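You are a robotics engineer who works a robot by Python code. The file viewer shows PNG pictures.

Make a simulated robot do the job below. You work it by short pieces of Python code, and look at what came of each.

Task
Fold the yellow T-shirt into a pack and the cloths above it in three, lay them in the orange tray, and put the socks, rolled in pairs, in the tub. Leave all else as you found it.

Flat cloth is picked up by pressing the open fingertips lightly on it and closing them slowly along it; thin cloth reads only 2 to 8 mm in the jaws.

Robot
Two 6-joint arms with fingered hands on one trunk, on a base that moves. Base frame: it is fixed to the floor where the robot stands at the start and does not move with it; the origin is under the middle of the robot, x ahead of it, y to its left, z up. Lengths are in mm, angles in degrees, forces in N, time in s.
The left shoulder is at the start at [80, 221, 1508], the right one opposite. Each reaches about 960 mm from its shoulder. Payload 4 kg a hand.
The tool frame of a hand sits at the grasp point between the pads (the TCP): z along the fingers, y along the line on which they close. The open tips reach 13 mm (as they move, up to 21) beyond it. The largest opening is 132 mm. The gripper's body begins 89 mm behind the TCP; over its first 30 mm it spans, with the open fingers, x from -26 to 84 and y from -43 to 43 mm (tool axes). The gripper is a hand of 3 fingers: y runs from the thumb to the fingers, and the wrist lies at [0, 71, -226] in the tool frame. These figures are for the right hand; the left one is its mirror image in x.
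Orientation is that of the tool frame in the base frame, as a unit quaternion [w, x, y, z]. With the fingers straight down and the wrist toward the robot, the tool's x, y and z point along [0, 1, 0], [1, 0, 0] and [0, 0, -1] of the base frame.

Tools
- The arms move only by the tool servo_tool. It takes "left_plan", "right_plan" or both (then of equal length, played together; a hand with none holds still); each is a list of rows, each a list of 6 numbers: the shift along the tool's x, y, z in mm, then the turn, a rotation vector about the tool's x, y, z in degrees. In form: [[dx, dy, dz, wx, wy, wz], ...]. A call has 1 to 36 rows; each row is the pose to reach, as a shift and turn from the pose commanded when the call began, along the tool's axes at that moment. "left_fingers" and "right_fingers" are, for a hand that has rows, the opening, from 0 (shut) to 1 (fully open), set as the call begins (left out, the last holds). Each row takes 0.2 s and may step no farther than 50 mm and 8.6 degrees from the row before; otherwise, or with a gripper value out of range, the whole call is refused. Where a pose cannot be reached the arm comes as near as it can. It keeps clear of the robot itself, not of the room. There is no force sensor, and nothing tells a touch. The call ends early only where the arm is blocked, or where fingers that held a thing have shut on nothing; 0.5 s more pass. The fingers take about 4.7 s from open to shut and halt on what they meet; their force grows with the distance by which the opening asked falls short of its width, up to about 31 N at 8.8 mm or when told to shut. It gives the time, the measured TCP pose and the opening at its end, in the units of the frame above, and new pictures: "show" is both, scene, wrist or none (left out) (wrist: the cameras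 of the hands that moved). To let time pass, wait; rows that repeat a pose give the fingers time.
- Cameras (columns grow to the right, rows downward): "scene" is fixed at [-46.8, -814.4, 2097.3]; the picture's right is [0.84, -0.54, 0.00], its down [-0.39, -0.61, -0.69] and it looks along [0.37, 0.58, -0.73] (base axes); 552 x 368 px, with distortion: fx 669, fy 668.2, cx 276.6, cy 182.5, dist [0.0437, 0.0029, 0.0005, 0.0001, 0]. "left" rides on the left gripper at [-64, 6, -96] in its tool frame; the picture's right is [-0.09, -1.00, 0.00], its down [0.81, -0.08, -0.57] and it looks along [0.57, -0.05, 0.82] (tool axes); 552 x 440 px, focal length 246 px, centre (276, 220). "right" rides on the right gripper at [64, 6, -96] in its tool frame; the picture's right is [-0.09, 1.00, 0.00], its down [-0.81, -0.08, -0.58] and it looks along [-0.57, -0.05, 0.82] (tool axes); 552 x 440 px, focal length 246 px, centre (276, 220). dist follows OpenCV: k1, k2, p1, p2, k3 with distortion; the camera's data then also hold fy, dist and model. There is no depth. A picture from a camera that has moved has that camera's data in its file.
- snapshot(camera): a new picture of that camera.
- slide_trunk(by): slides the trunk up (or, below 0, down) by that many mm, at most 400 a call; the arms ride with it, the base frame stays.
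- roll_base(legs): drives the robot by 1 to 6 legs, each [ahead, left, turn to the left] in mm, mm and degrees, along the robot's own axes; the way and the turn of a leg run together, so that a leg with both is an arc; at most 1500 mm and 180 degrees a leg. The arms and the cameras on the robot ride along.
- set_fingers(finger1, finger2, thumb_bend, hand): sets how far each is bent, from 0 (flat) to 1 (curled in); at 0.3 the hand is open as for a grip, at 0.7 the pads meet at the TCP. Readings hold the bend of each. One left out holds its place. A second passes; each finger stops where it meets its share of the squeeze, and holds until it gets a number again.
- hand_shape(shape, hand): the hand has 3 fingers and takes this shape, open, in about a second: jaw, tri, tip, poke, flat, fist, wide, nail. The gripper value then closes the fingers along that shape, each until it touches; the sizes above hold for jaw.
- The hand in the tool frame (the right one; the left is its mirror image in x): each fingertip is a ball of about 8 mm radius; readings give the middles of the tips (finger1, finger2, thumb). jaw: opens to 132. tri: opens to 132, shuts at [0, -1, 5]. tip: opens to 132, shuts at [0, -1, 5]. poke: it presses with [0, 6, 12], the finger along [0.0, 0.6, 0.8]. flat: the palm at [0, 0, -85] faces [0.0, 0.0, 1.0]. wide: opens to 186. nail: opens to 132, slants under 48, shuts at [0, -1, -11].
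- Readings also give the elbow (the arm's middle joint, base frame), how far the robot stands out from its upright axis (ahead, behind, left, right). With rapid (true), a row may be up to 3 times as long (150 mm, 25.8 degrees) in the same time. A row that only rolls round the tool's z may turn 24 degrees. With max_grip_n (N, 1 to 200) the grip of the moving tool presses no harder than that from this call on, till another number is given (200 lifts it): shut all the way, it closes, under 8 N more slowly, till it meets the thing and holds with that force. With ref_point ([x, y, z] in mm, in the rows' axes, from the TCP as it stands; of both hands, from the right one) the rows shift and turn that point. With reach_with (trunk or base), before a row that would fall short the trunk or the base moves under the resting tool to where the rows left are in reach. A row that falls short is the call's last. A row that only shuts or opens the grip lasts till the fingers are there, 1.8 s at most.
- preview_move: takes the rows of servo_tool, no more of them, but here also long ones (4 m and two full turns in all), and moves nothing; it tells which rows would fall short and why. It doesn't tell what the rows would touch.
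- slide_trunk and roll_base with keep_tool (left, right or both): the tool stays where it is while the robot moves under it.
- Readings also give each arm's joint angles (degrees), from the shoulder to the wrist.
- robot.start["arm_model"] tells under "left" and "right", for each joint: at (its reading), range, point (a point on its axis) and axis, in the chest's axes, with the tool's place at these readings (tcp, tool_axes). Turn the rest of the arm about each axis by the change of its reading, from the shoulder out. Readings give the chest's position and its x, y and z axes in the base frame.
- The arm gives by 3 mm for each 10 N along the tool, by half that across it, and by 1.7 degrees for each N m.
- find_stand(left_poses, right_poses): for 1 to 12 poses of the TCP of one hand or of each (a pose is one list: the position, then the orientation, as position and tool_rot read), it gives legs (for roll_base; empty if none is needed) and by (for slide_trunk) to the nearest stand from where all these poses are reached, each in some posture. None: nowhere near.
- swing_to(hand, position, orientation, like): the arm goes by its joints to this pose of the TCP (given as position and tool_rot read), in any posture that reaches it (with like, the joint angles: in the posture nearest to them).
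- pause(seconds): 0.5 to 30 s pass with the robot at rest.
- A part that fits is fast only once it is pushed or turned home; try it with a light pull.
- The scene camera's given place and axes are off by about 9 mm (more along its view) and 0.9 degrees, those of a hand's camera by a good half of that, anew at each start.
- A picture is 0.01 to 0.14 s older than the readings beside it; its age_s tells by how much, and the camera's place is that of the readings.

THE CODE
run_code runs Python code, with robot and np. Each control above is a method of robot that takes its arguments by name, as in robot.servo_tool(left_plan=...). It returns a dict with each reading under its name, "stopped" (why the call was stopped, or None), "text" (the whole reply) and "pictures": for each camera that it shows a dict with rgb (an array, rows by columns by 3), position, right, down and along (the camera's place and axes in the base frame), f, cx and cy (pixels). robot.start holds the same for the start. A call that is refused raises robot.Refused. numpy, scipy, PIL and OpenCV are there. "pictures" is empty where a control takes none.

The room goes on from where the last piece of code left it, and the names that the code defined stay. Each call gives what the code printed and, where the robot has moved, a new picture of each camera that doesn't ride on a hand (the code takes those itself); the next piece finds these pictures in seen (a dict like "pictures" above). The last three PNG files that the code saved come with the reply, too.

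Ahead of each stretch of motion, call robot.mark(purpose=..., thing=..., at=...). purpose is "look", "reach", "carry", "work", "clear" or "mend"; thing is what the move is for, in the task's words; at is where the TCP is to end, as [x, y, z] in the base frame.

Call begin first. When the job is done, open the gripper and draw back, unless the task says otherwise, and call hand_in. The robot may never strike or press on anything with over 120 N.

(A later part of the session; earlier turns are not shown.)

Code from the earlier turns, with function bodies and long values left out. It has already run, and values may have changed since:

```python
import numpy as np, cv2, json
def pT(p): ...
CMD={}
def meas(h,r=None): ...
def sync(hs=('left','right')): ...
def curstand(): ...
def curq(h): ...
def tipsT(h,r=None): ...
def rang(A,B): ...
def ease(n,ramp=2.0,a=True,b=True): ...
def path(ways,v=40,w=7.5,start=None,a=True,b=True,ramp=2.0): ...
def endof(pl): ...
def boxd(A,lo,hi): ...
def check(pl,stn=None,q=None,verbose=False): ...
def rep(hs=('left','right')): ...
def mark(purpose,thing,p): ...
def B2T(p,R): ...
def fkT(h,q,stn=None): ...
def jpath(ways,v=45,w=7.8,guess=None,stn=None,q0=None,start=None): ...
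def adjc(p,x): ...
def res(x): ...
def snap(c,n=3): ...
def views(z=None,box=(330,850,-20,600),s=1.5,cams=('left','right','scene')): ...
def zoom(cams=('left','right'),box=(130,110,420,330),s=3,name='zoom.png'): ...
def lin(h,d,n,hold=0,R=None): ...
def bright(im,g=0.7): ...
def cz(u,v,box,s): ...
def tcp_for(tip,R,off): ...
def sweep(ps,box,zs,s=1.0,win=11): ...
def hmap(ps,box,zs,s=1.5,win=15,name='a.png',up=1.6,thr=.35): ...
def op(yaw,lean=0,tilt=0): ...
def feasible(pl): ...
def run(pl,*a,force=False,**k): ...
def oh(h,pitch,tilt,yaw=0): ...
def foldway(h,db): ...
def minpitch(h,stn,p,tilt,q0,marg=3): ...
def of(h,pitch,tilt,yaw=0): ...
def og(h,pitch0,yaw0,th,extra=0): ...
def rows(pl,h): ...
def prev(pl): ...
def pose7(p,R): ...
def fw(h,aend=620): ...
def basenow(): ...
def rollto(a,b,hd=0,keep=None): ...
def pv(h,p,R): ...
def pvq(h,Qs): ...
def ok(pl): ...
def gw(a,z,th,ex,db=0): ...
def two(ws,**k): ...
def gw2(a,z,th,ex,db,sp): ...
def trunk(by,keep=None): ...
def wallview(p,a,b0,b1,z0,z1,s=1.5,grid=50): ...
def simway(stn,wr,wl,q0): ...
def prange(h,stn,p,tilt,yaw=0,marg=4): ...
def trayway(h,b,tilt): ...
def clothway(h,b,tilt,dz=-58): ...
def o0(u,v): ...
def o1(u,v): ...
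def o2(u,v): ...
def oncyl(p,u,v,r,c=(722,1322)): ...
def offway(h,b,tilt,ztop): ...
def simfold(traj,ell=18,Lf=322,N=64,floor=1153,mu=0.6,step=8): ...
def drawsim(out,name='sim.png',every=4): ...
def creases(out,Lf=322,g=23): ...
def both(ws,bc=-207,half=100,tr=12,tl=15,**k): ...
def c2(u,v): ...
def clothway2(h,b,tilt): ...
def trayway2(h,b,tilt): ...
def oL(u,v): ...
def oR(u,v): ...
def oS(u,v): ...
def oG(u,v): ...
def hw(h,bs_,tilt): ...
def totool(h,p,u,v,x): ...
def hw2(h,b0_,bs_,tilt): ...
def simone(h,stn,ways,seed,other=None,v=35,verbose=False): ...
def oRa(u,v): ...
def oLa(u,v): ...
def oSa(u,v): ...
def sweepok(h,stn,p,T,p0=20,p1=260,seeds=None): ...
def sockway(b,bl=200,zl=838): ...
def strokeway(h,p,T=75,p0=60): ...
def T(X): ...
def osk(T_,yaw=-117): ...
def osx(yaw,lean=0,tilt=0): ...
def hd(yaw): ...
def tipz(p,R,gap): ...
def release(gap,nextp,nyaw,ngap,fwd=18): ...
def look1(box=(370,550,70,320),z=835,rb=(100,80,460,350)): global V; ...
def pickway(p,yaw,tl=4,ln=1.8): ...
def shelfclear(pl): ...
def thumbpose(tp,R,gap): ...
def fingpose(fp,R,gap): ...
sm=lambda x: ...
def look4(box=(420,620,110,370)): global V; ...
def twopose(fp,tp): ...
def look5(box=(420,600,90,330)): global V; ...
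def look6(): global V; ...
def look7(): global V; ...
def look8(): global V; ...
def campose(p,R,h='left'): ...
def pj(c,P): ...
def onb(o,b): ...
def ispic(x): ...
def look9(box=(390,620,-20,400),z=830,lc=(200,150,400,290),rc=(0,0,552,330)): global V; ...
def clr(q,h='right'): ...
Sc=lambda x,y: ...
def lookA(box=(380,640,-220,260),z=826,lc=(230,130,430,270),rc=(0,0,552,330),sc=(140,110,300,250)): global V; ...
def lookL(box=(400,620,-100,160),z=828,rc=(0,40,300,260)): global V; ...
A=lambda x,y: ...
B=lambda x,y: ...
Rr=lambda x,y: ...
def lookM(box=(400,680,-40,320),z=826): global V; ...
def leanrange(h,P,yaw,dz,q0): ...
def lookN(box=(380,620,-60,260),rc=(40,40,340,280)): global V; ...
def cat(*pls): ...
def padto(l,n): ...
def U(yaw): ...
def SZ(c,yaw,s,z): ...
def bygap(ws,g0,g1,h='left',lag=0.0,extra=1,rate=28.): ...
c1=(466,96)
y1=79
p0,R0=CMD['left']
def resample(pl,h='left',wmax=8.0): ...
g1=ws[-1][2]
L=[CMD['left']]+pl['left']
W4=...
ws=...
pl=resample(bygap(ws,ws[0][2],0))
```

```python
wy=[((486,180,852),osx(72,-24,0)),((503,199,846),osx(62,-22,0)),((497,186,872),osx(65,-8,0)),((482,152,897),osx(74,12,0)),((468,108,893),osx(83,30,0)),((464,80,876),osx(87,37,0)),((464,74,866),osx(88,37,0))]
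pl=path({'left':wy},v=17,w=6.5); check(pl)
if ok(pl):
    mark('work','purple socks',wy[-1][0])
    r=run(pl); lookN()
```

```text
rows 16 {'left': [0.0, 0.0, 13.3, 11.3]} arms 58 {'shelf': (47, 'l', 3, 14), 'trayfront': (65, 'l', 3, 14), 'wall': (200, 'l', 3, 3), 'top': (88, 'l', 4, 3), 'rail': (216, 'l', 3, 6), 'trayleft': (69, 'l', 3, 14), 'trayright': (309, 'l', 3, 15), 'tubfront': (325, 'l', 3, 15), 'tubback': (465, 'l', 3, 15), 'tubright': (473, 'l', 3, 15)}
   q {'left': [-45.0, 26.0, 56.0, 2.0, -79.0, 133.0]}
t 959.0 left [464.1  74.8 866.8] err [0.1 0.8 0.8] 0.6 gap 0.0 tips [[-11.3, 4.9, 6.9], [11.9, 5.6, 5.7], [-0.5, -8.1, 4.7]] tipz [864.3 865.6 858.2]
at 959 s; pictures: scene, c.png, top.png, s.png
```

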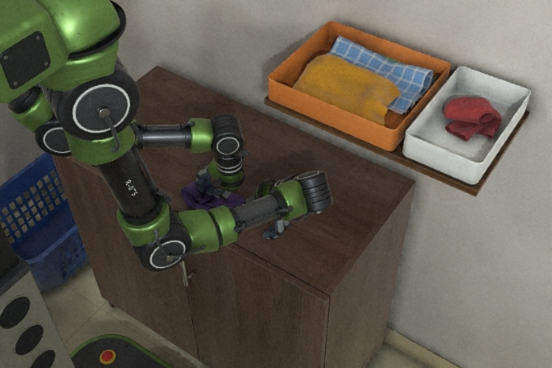

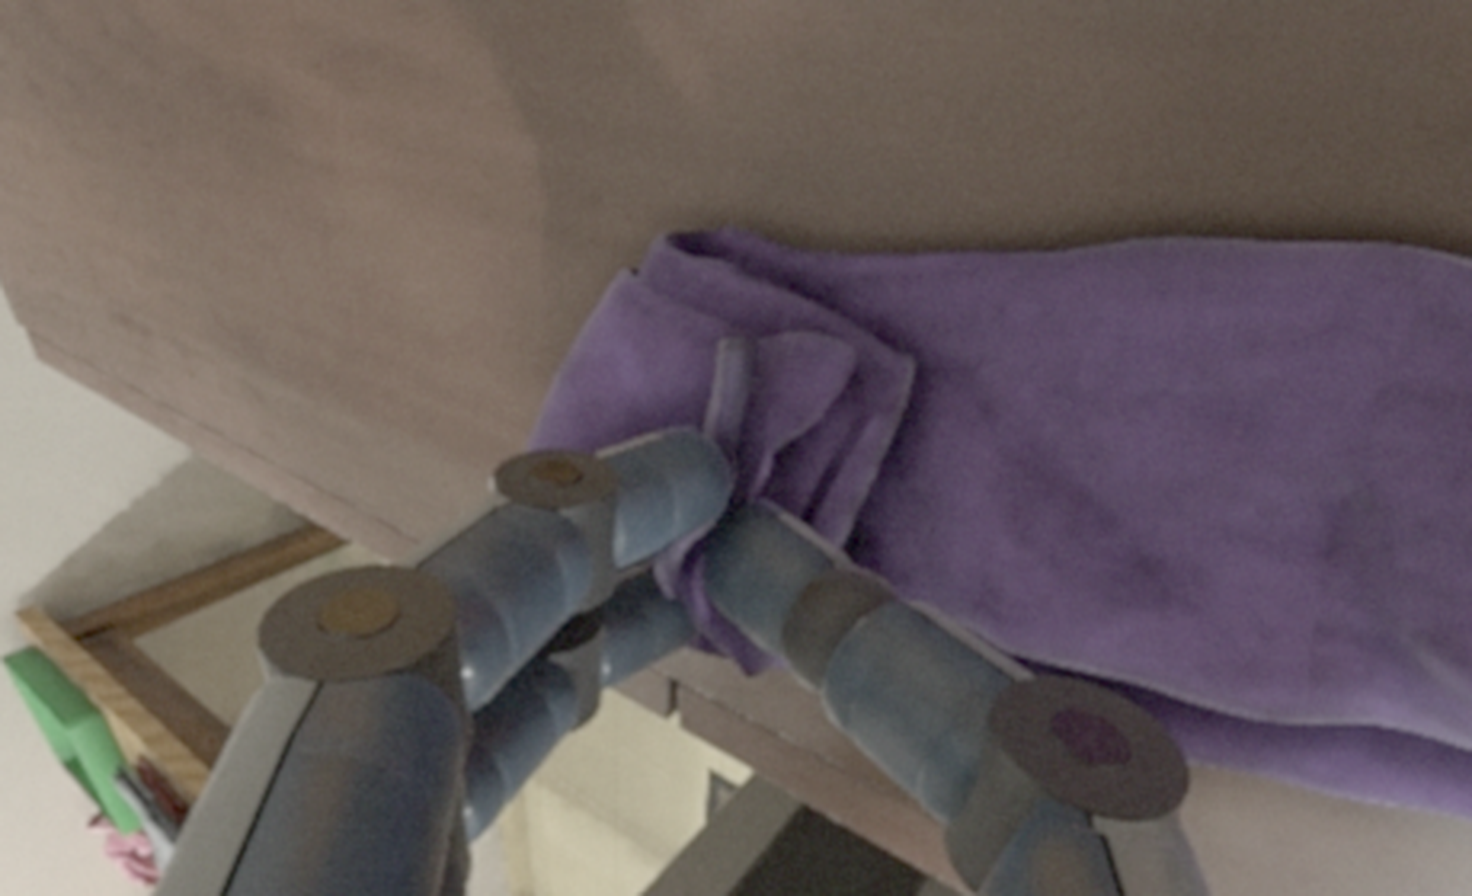

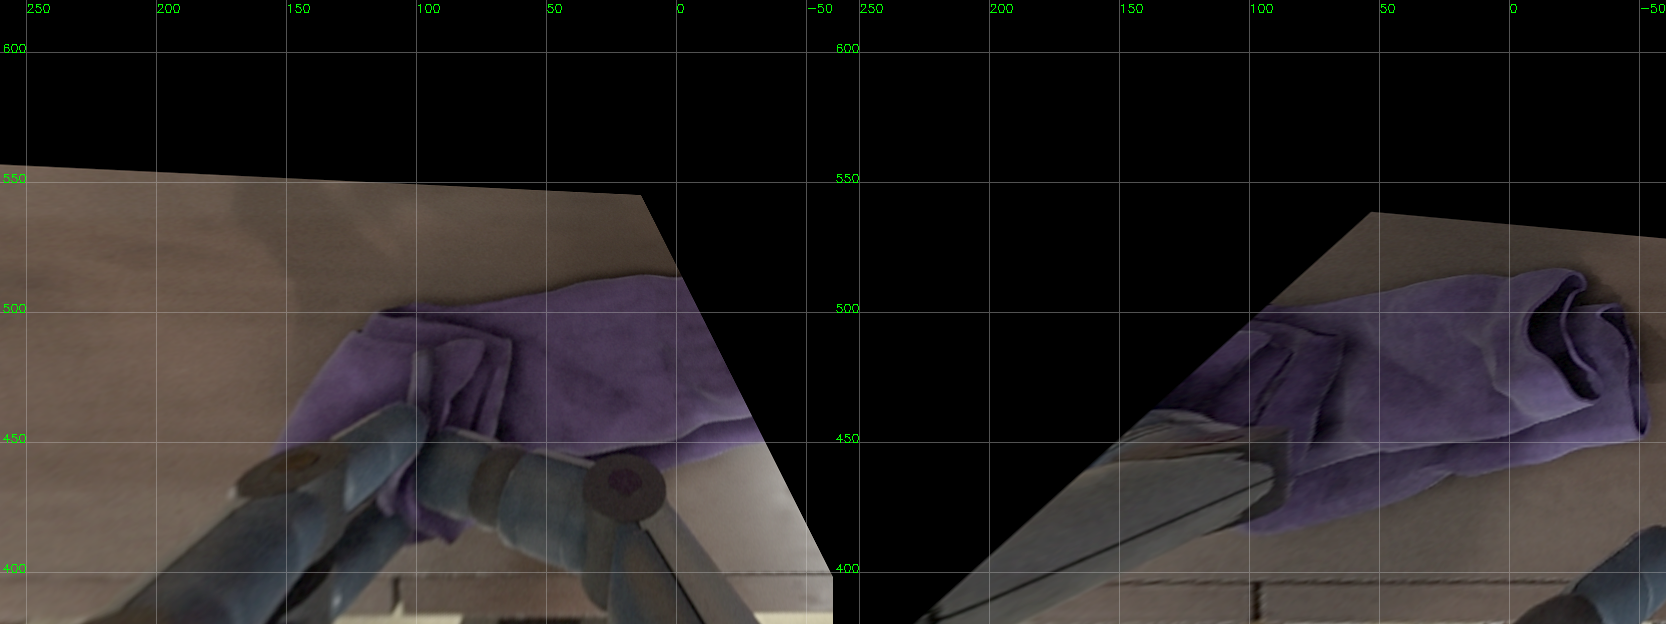

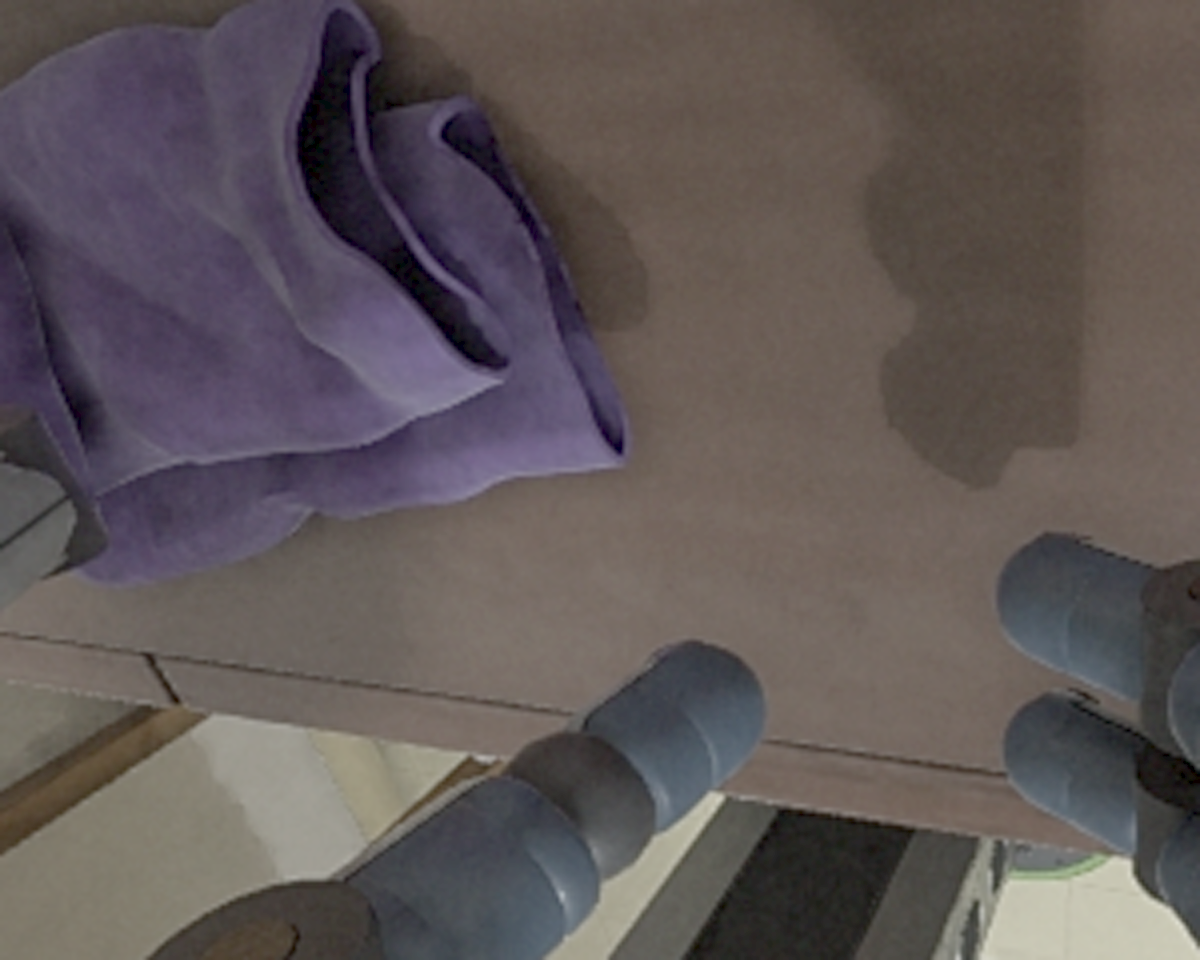

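```python
p0,R0=CMD['left']
ws=[(p0,R0,0.),
    twopose((464.2,80,864),(463.4,55,855)),
    twopose((464.3,80,858),(463,42,855)),
    twopose((464.4,81,852.5),(462.8,35,858))]
for w in ws: print(w[0],round(w[2],1),np.degrees(np.arcsin(w[1][2,1])).round(1))
g1=ws[-1][2]
pl=bygap(ws,0,g1,extra=0)
L=[CMD['left']]+pl['left']; print([round(rang(a[1],b[1]),1) for a,b in zip(L,L[1:])])
pl=resample(pl,wmax=8.4); check(pl)
if ok(pl):
    mark('work','purple socks',ws[-1][0])
    r=run(pl,fl=g1/132); lookN()
```

```text
[464.  74. 866.] 0.0 37.0
[463.8  65.9 863.8] 10.3 21.6
[463.6  60.7 861.1] 21.8 5.7
[463.6  58.6 859.8] 30.1 -5.8
[np.float64(8.4), np.float64(8.3), np.float64(7.7), np.float64(7.7), np.float64(7.9), np.float64(2.9)]
rows 6 {'left': [0.0, 0.0, 37.3, 8.8]} arms 70 {'shelf': (63, 'l', 3, 0), 'trayfront': (79, 'l', 3, 0), 'wall': (276, 'l', 6, 5), 'top': (101, 'l', 4, 0), 'rail': (265, 'l', 3, 0), 'trayleft': (83, 'l', 3, 0), 'trayright': (334, 'l', 3, 0), 'tubfront': (349, 'l', 3, 0), 'tubback': (482, 'l', 3, 0), 'tubright': (499, 'l', 3, 0)}
   q {'left': [-30.0, 9.0, 77.0, 43.0, -68.0, 108.0]}
t 961.3 left [463.7  59.8 860.6] err [0.1 1.2 0.8] 0.3 gap 31.4 tips [[-12.2, 23.1, 5.2], [11.7, 22.9, 5.0], [-0.4, -24.4, 4.3]] tipz [853.1 853.2 858.9]
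at 961 s; pictures: scene, c.png, top.png, s.png
```

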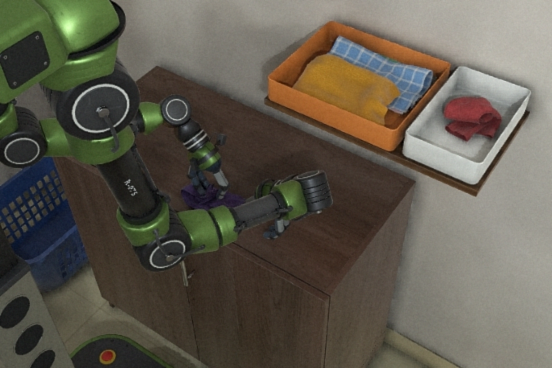

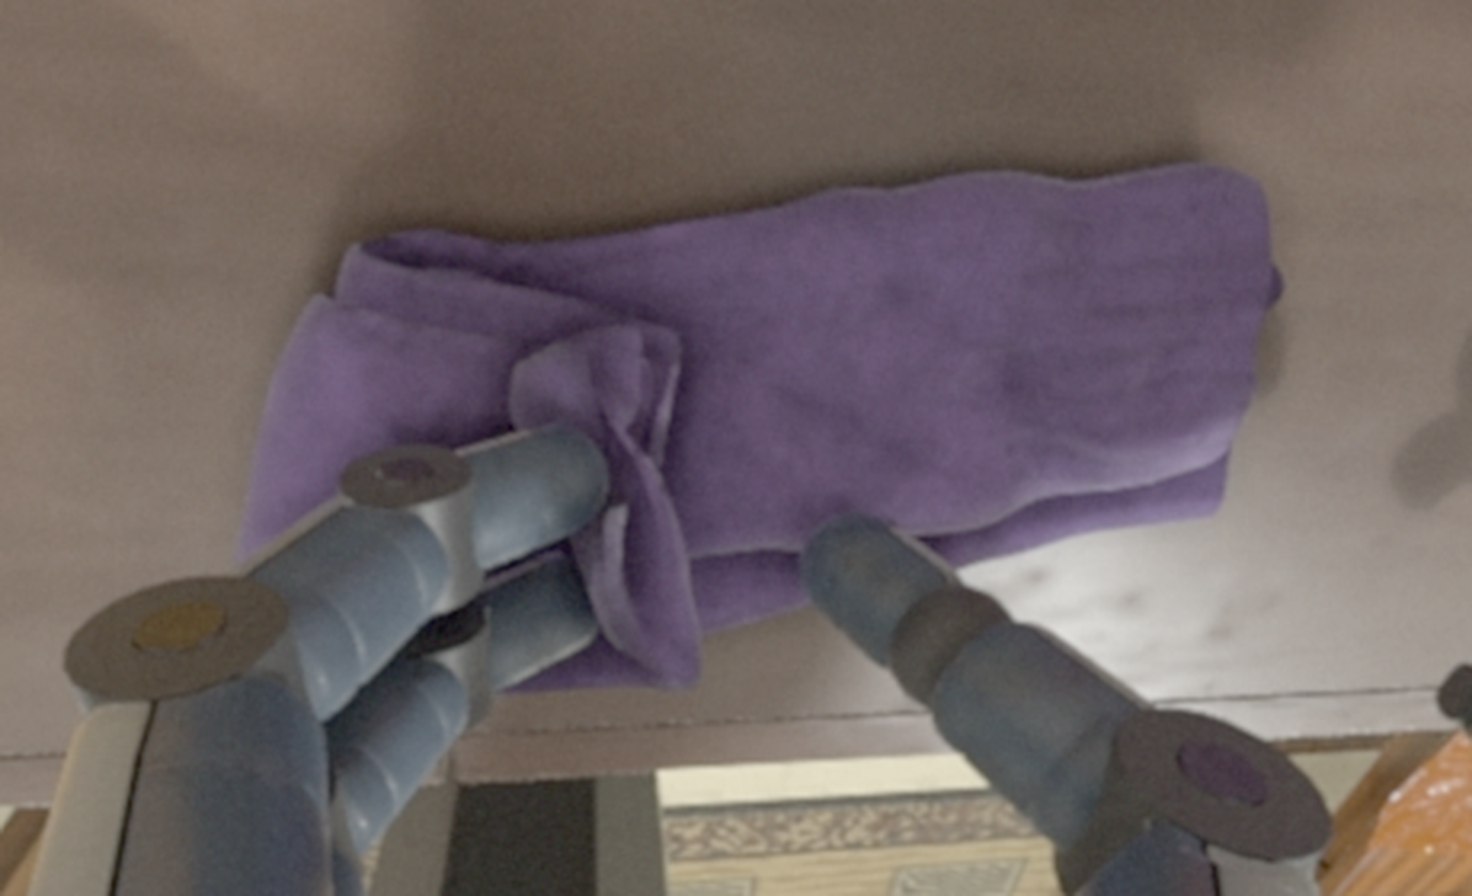

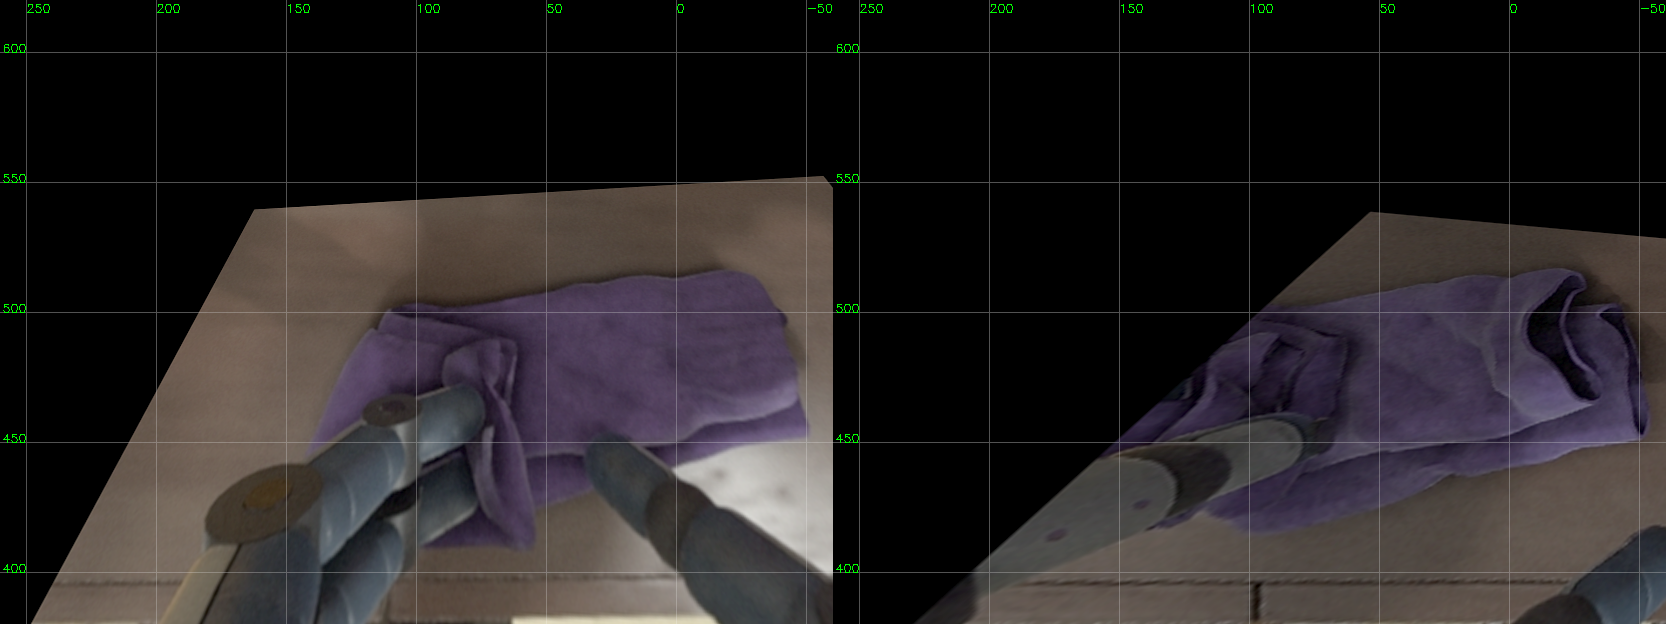

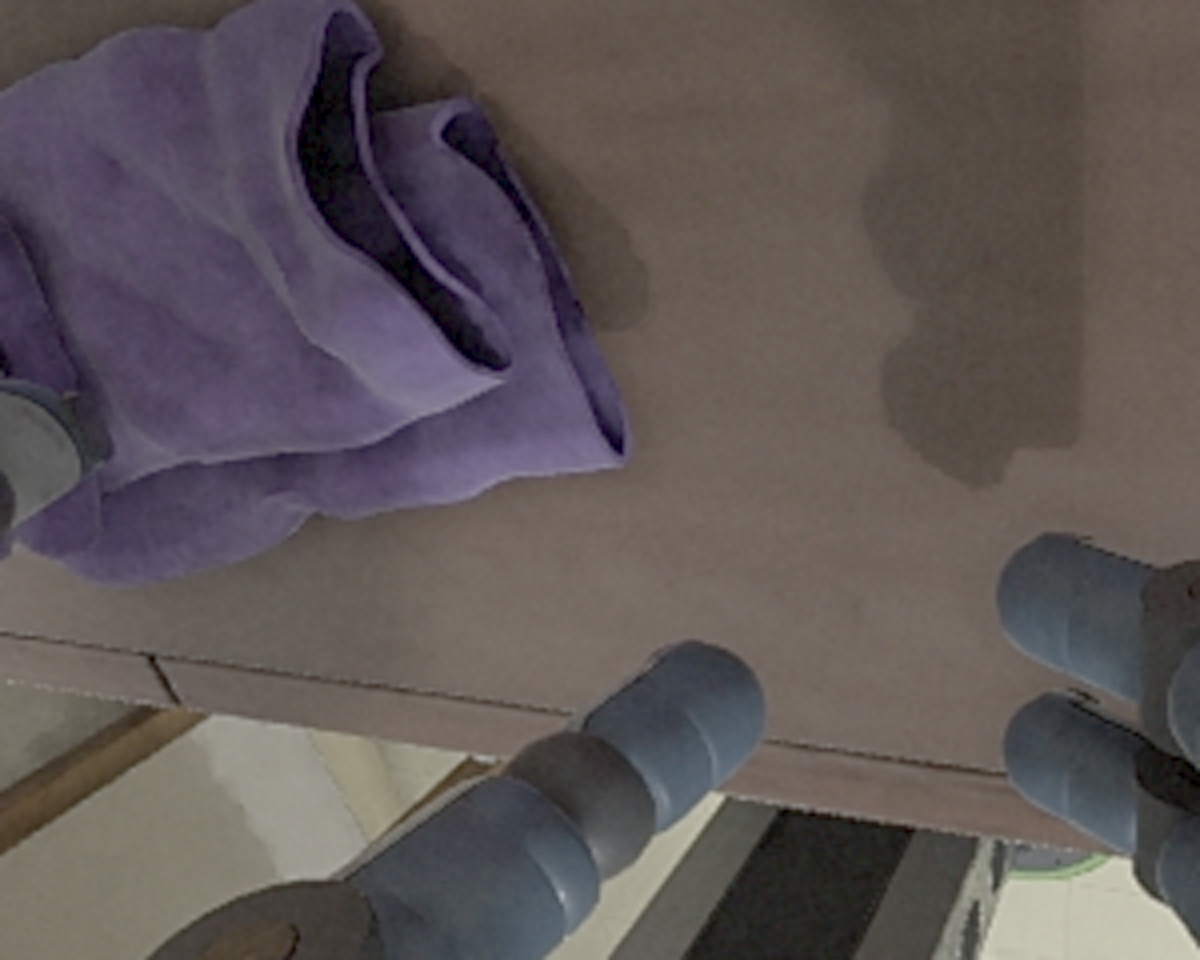

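```python
W5=[twopose((464.2,67,853),(463,21,860)),twopose((464,54,846),(463,8,857)),twopose((464,50,858),(463,3,866)),
    twopose((464,85,877),(463,37,877)),twopose((467,128,866),(463,82,878)),twopose((469,148,846),(463,99,866))]
for w in W5: print(w[0],round(w[2],1),np.degrees(np.arcsin(w[1][2,1])).round(1))
pl=path({'left':[(w[0],w[1]) for w in W5]},v=[9,9,12,20,20,16],w=6); check(pl)
if ok(pl):
    mark('work','purple socks',W5[-1][0])
    r=run(pl,fl=34/132); lookN()
```

```text
[463.6  44.8 861. ] 30.2 -7.7
[463.5  32.1 856. ] 31.0 -12.5
[463.5  27.3 866.5] 31.4 -8.7
[463.5  61.1 881.6] 31.7 1.0
[465.1 106.2 876.4] 31.4 -13.6
[466.2 125.3 860.2] 37.0 -21.1
rows 12 {'left': [0.0, 0.0, 34.9, 9.0]} arms 79 {'shelf': (127, 'l', 4, 5), 'trayfront': (140, 'l', 3, 5), 'wall': (269, 'l', 6, 11), 'top': (102, 'l', 4, 11), 'rail': (265, 'l', 3, 7), 'trayleft': (143, 'l', 3, 5), 'trayright': (398, 'l', 4, 5), 'tubfront': (413, 'l', 4, 5), 'tubback': (520, 'l', 6, 5), 'tubright': (558, 'l', 4, 5)}
   q {'left': [-14.0, 5.0, 76.0, 62.0, -80.0, 86.0]}
t 964.7 left [466.2 126.5 861.3] err [0.  1.3 1.1] 0.3 gap 34.9 tips [[-12.3, 25.3, 5.5], [12.3, 24.9, 4.5], [0.4, -26.2, 4.2]] tipz [846.9 848.  867. ]
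at 965 s; pictures: scene, c.png, top.png, s.png
```

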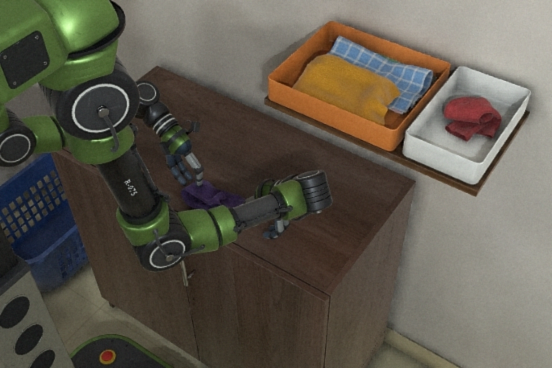

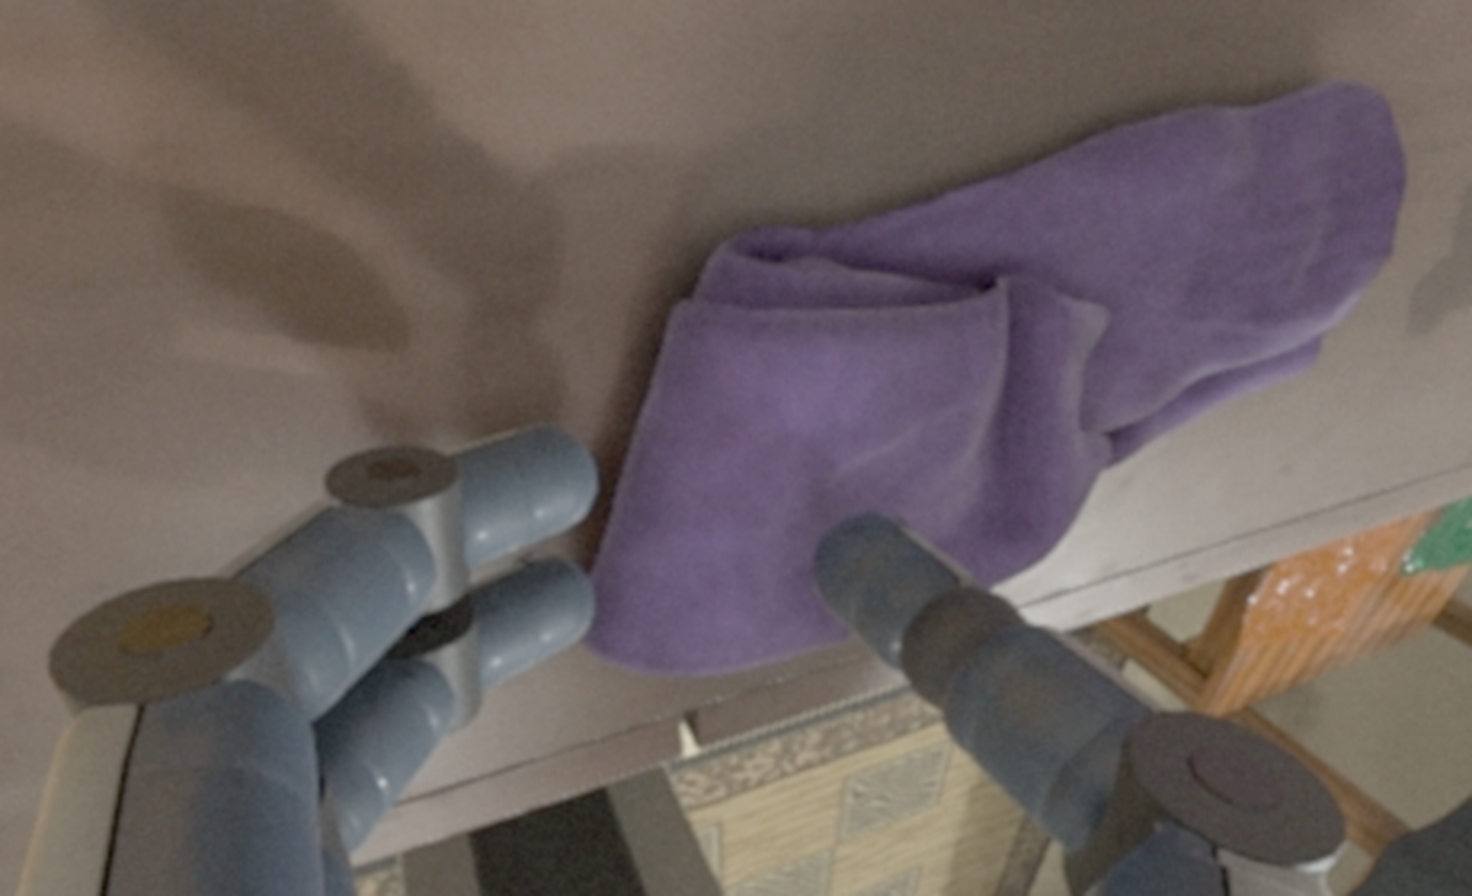

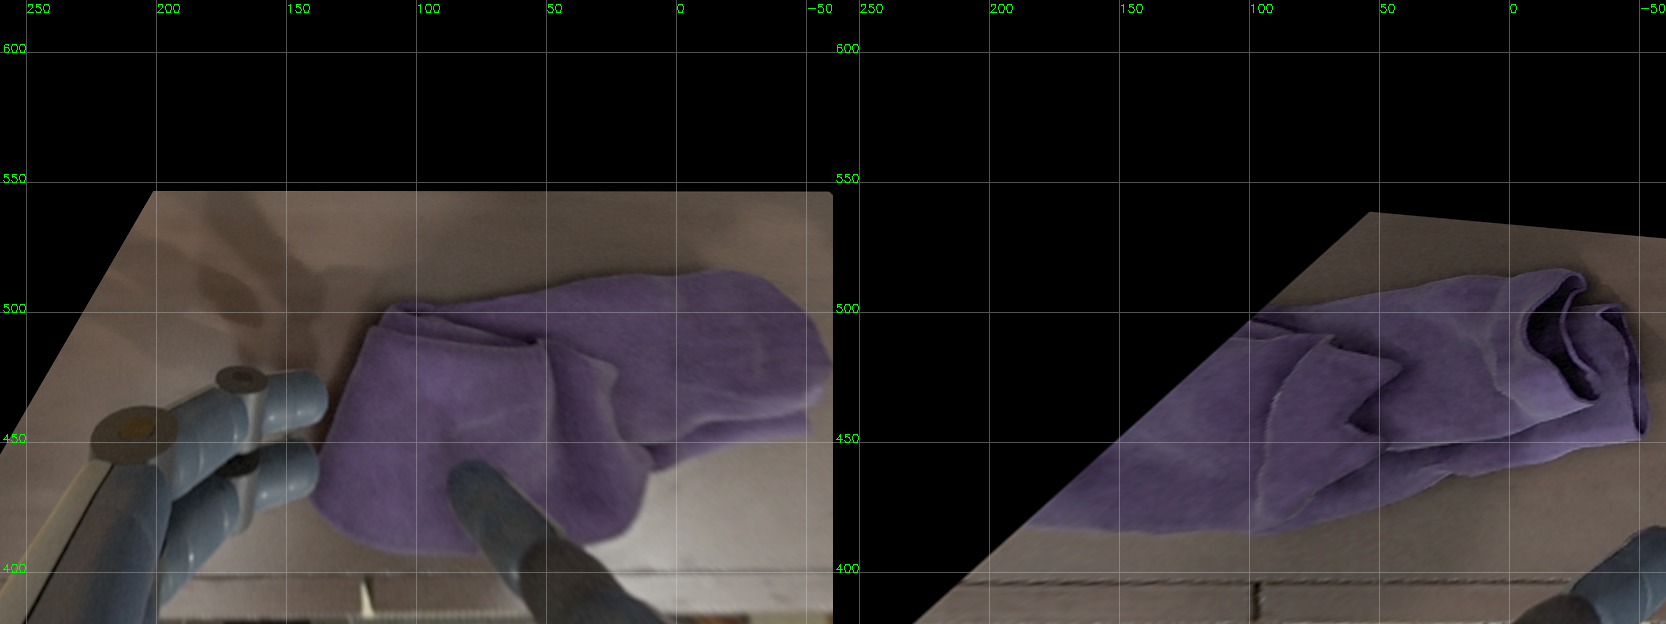

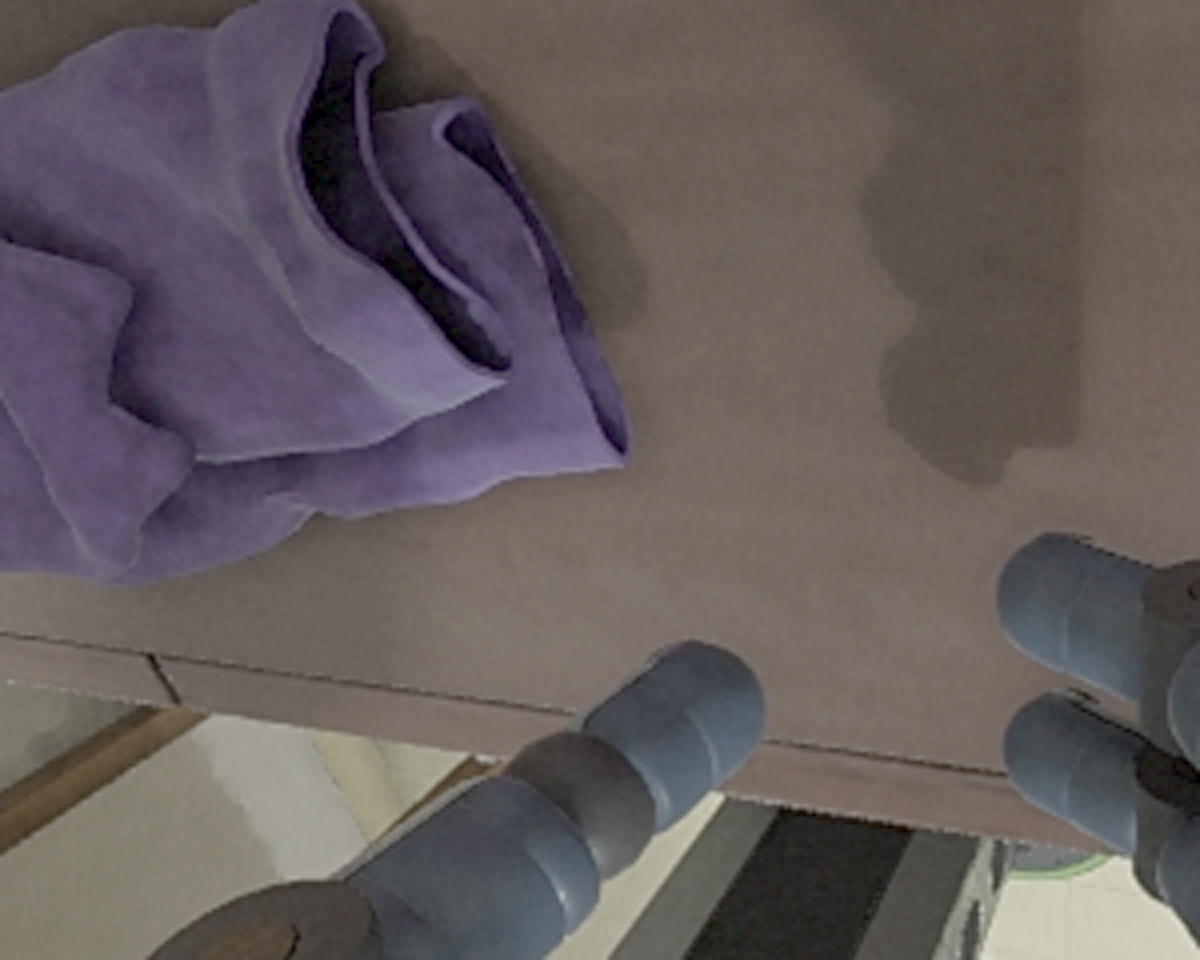

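```python
W6=[twopose((469,148,845),(462,80,868)),twopose((469,147,841),(460,52,866)),twopose((468.5,145,839),(459,36,850))]
for w in W6: print(w[0],round(w[2],1),np.degrees(np.arcsin(w[1][2,1])).round(1))
ws=[(CMD['left'][0],CMD['left'][1],34.)]+W6
pl=resample(bygap(ws,34,ws[-1][2],extra=0)); check(pl)
if ok(pl):
    mark('reach','purple socks',ws[-1][0])
    r=run(pl,fl=ws[-1][2]/132); lookN()
```

```text
[465.7 115.5 860.8] 55.8 -17.9
[464.6 100.8 857.9] 82.3 -14.2
[463.8  91.1 849.1] 93.7 -5.3
rows 11 {'left': [0.0, 0.0, 35.7, 5.0]} arms 141 {'shelf': (181, 'l', 3, 10), 'trayfront': (195, 'l', 3, 10), 'wall': (270, 'l', 6, 0), 'top': (99, 'l', 4, 10), 'rail': (279, 'l', 3, 8), 'trayleft': (197, 'l', 3, 10), 'trayright': (458, 'l', 4, 10), 'tubfront': (473, 'l', 4, 10), 'tubback': (569, 'l', 6, 10), 'tubright': (619, 'l', 4, 10)}
   q {'left': [-26.0, 8.0, 77.0, 44.0, -72.0, 102.0]}
t 967.6 left [463.7  91.8 849.6] err [-0.1  0.7  0.5] 0.1 gap 93.8 tips [[-11.7, 54.0, 5.1], [12.3, 54.7, 6.5], [-0.2, -55.8, 3.3]] tipz [839.5 838.1 851.5]
at 968 s; pictures: scene, c.png, top.png, s.png
```

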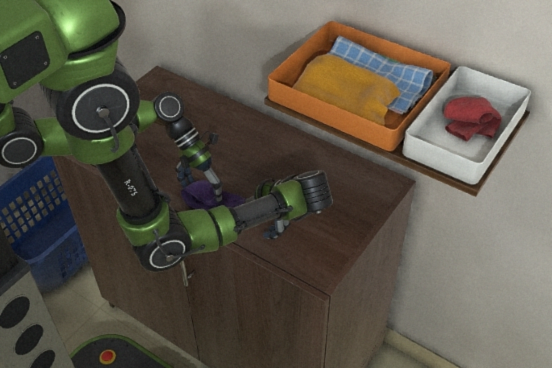

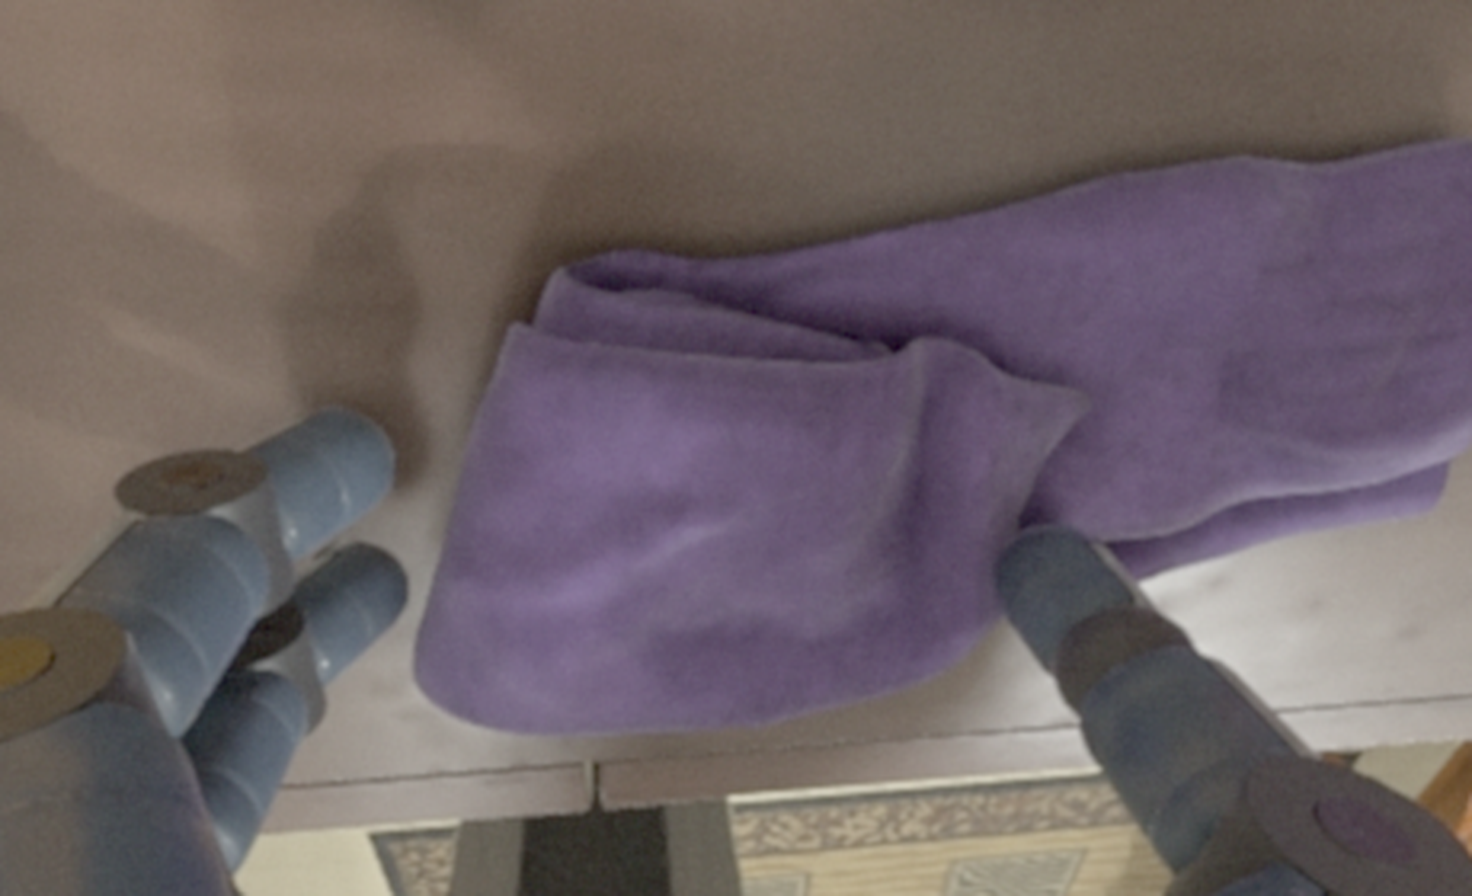

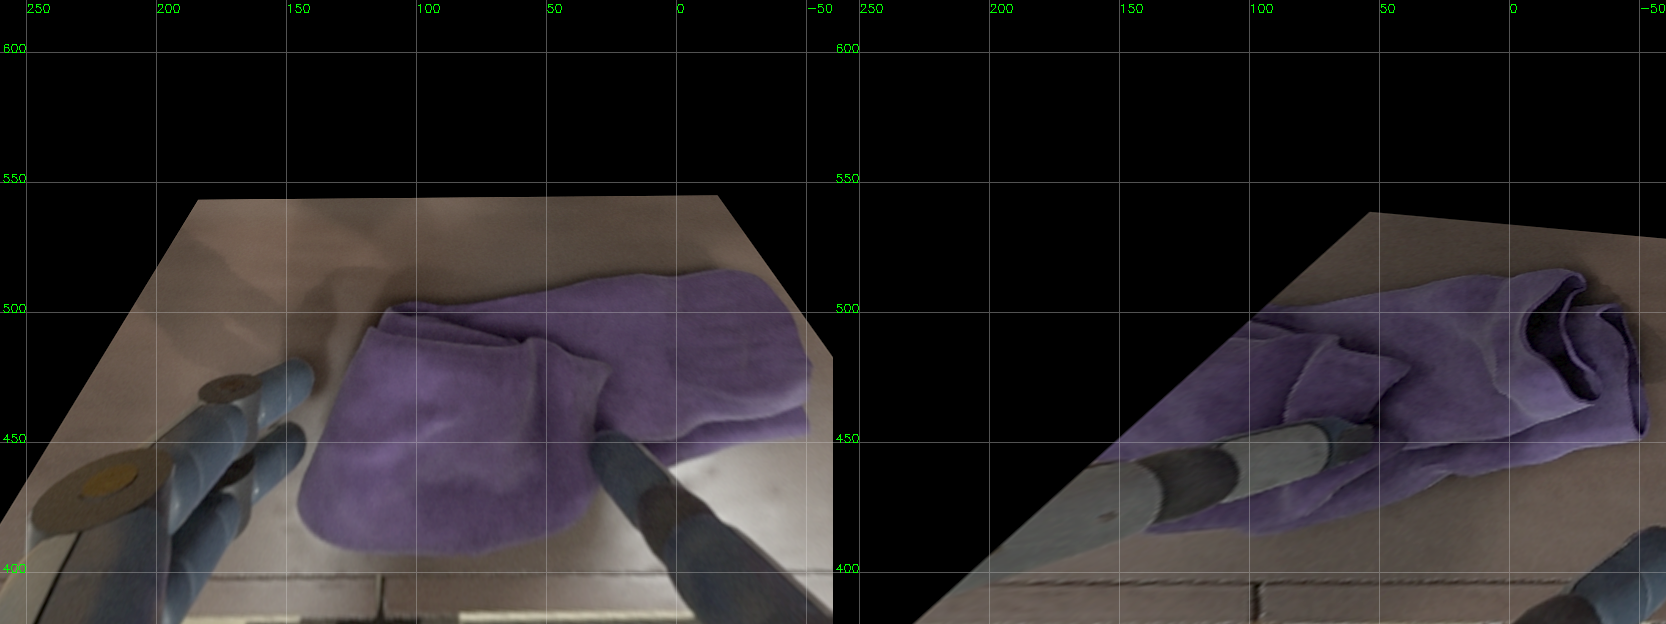

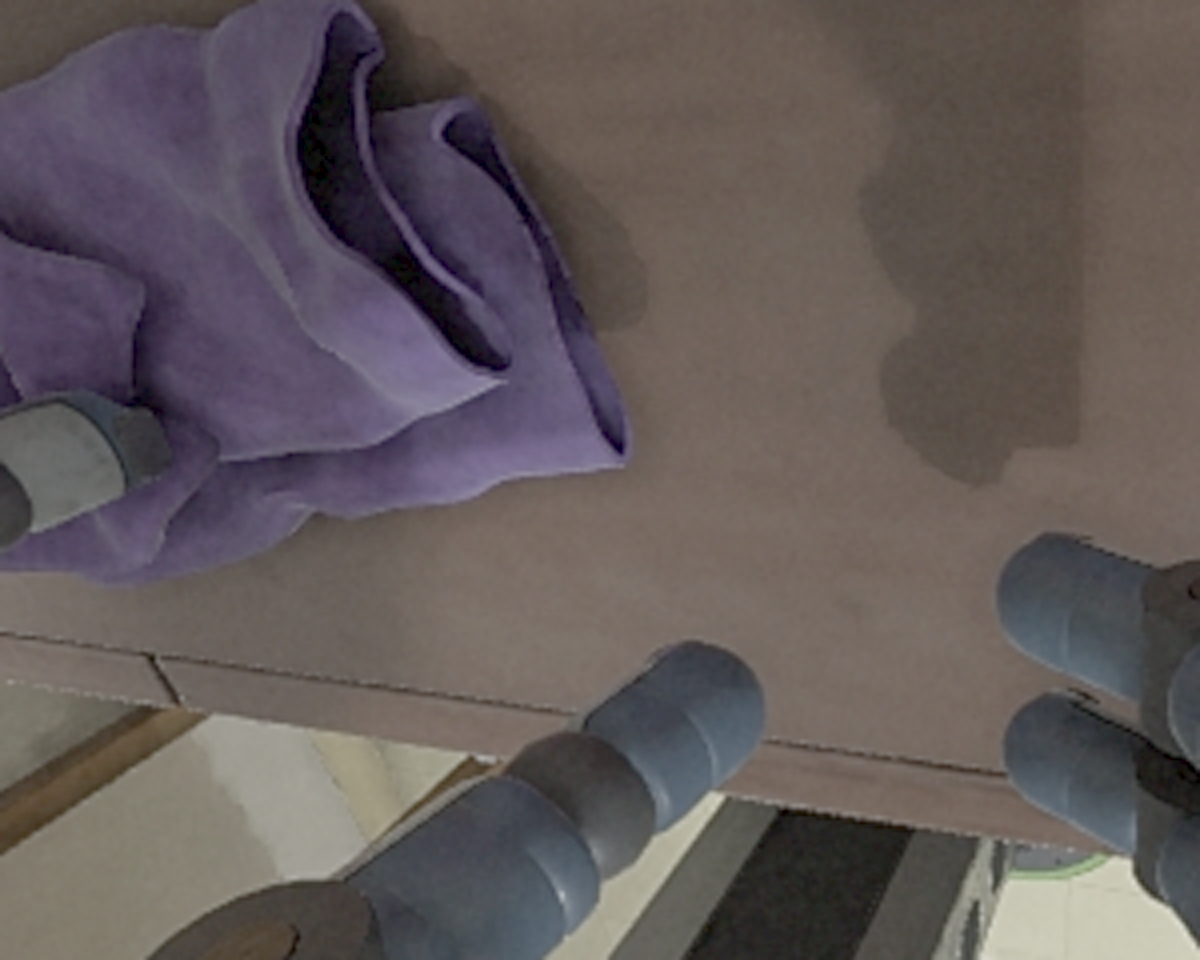

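```python
ws=[(CMD['left'][0],CMD['left'][1],W6[-1][2]),
    twopose((468,140,839),(459,37,843)),
    twopose((467.5,137,839.5),(460,50,840)),
    twopose((467,133,841),(461,70,840)),
    twopose((466.5,130,843),(463,92,840.5))]
for w in ws: print(w[0],round(w[2],1),np.degrees(np.arcsin(w[1][2,1])).round(1))
pl=resample(bygap(ws,ws[0][2],ws[-1][2],extra=0)); check(pl)
if ok(pl):
    mark('work','purple socks',ws[-1][0])
    r=run(pl,fl=ws[-1][2]/132,max_grip_n=20); lookN()
```

```text
[463.8  91.1 849.1] 93.7 -5.3
[463.5  88.8 845.6] 87.2 -1.8
[463.8  93.6 844.4] 71.0 0.2
[464.  101.5 845.1] 47.0 1.6
[464.7 110.7 846.3] 21.9 5.0
rows 13 {'left': [0.0, 0.0, 41.0, 3.2]} arms 138 {'shelf': (161, 'l', 3, 12), 'trayfront': (175, 'l', 3, 12), 'wall': (276, 'l', 6, 12), 'top': (94, 'l', 4, 3), 'rail': (281, 'l', 3, 12), 'trayleft': (177, 'l', 3, 12), 'trayright': (451, 'l', 4, 1), 'tubfront': (467, 'l', 4, 2), 'tubback': (564, 'l', 6, 1), 'tubright': (611, 'l', 4, 1)}
   q {'left': [-29.0, 9.0, 78.0, 33.0, -74.0, 108.0]}
t 970.6 left [464.6 111.  846.7] err [-0.1  0.2  0.4] 0.5 gap 16.3 tips [[-11.9, 16.8, 5.5], [12.2, 18.2, 5.8], [-0.5, -17.0, 3.9]] tipz [842.6 842.4 841.4]
at 971 s; pictures: scene, c.png, top.png, s.png
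```

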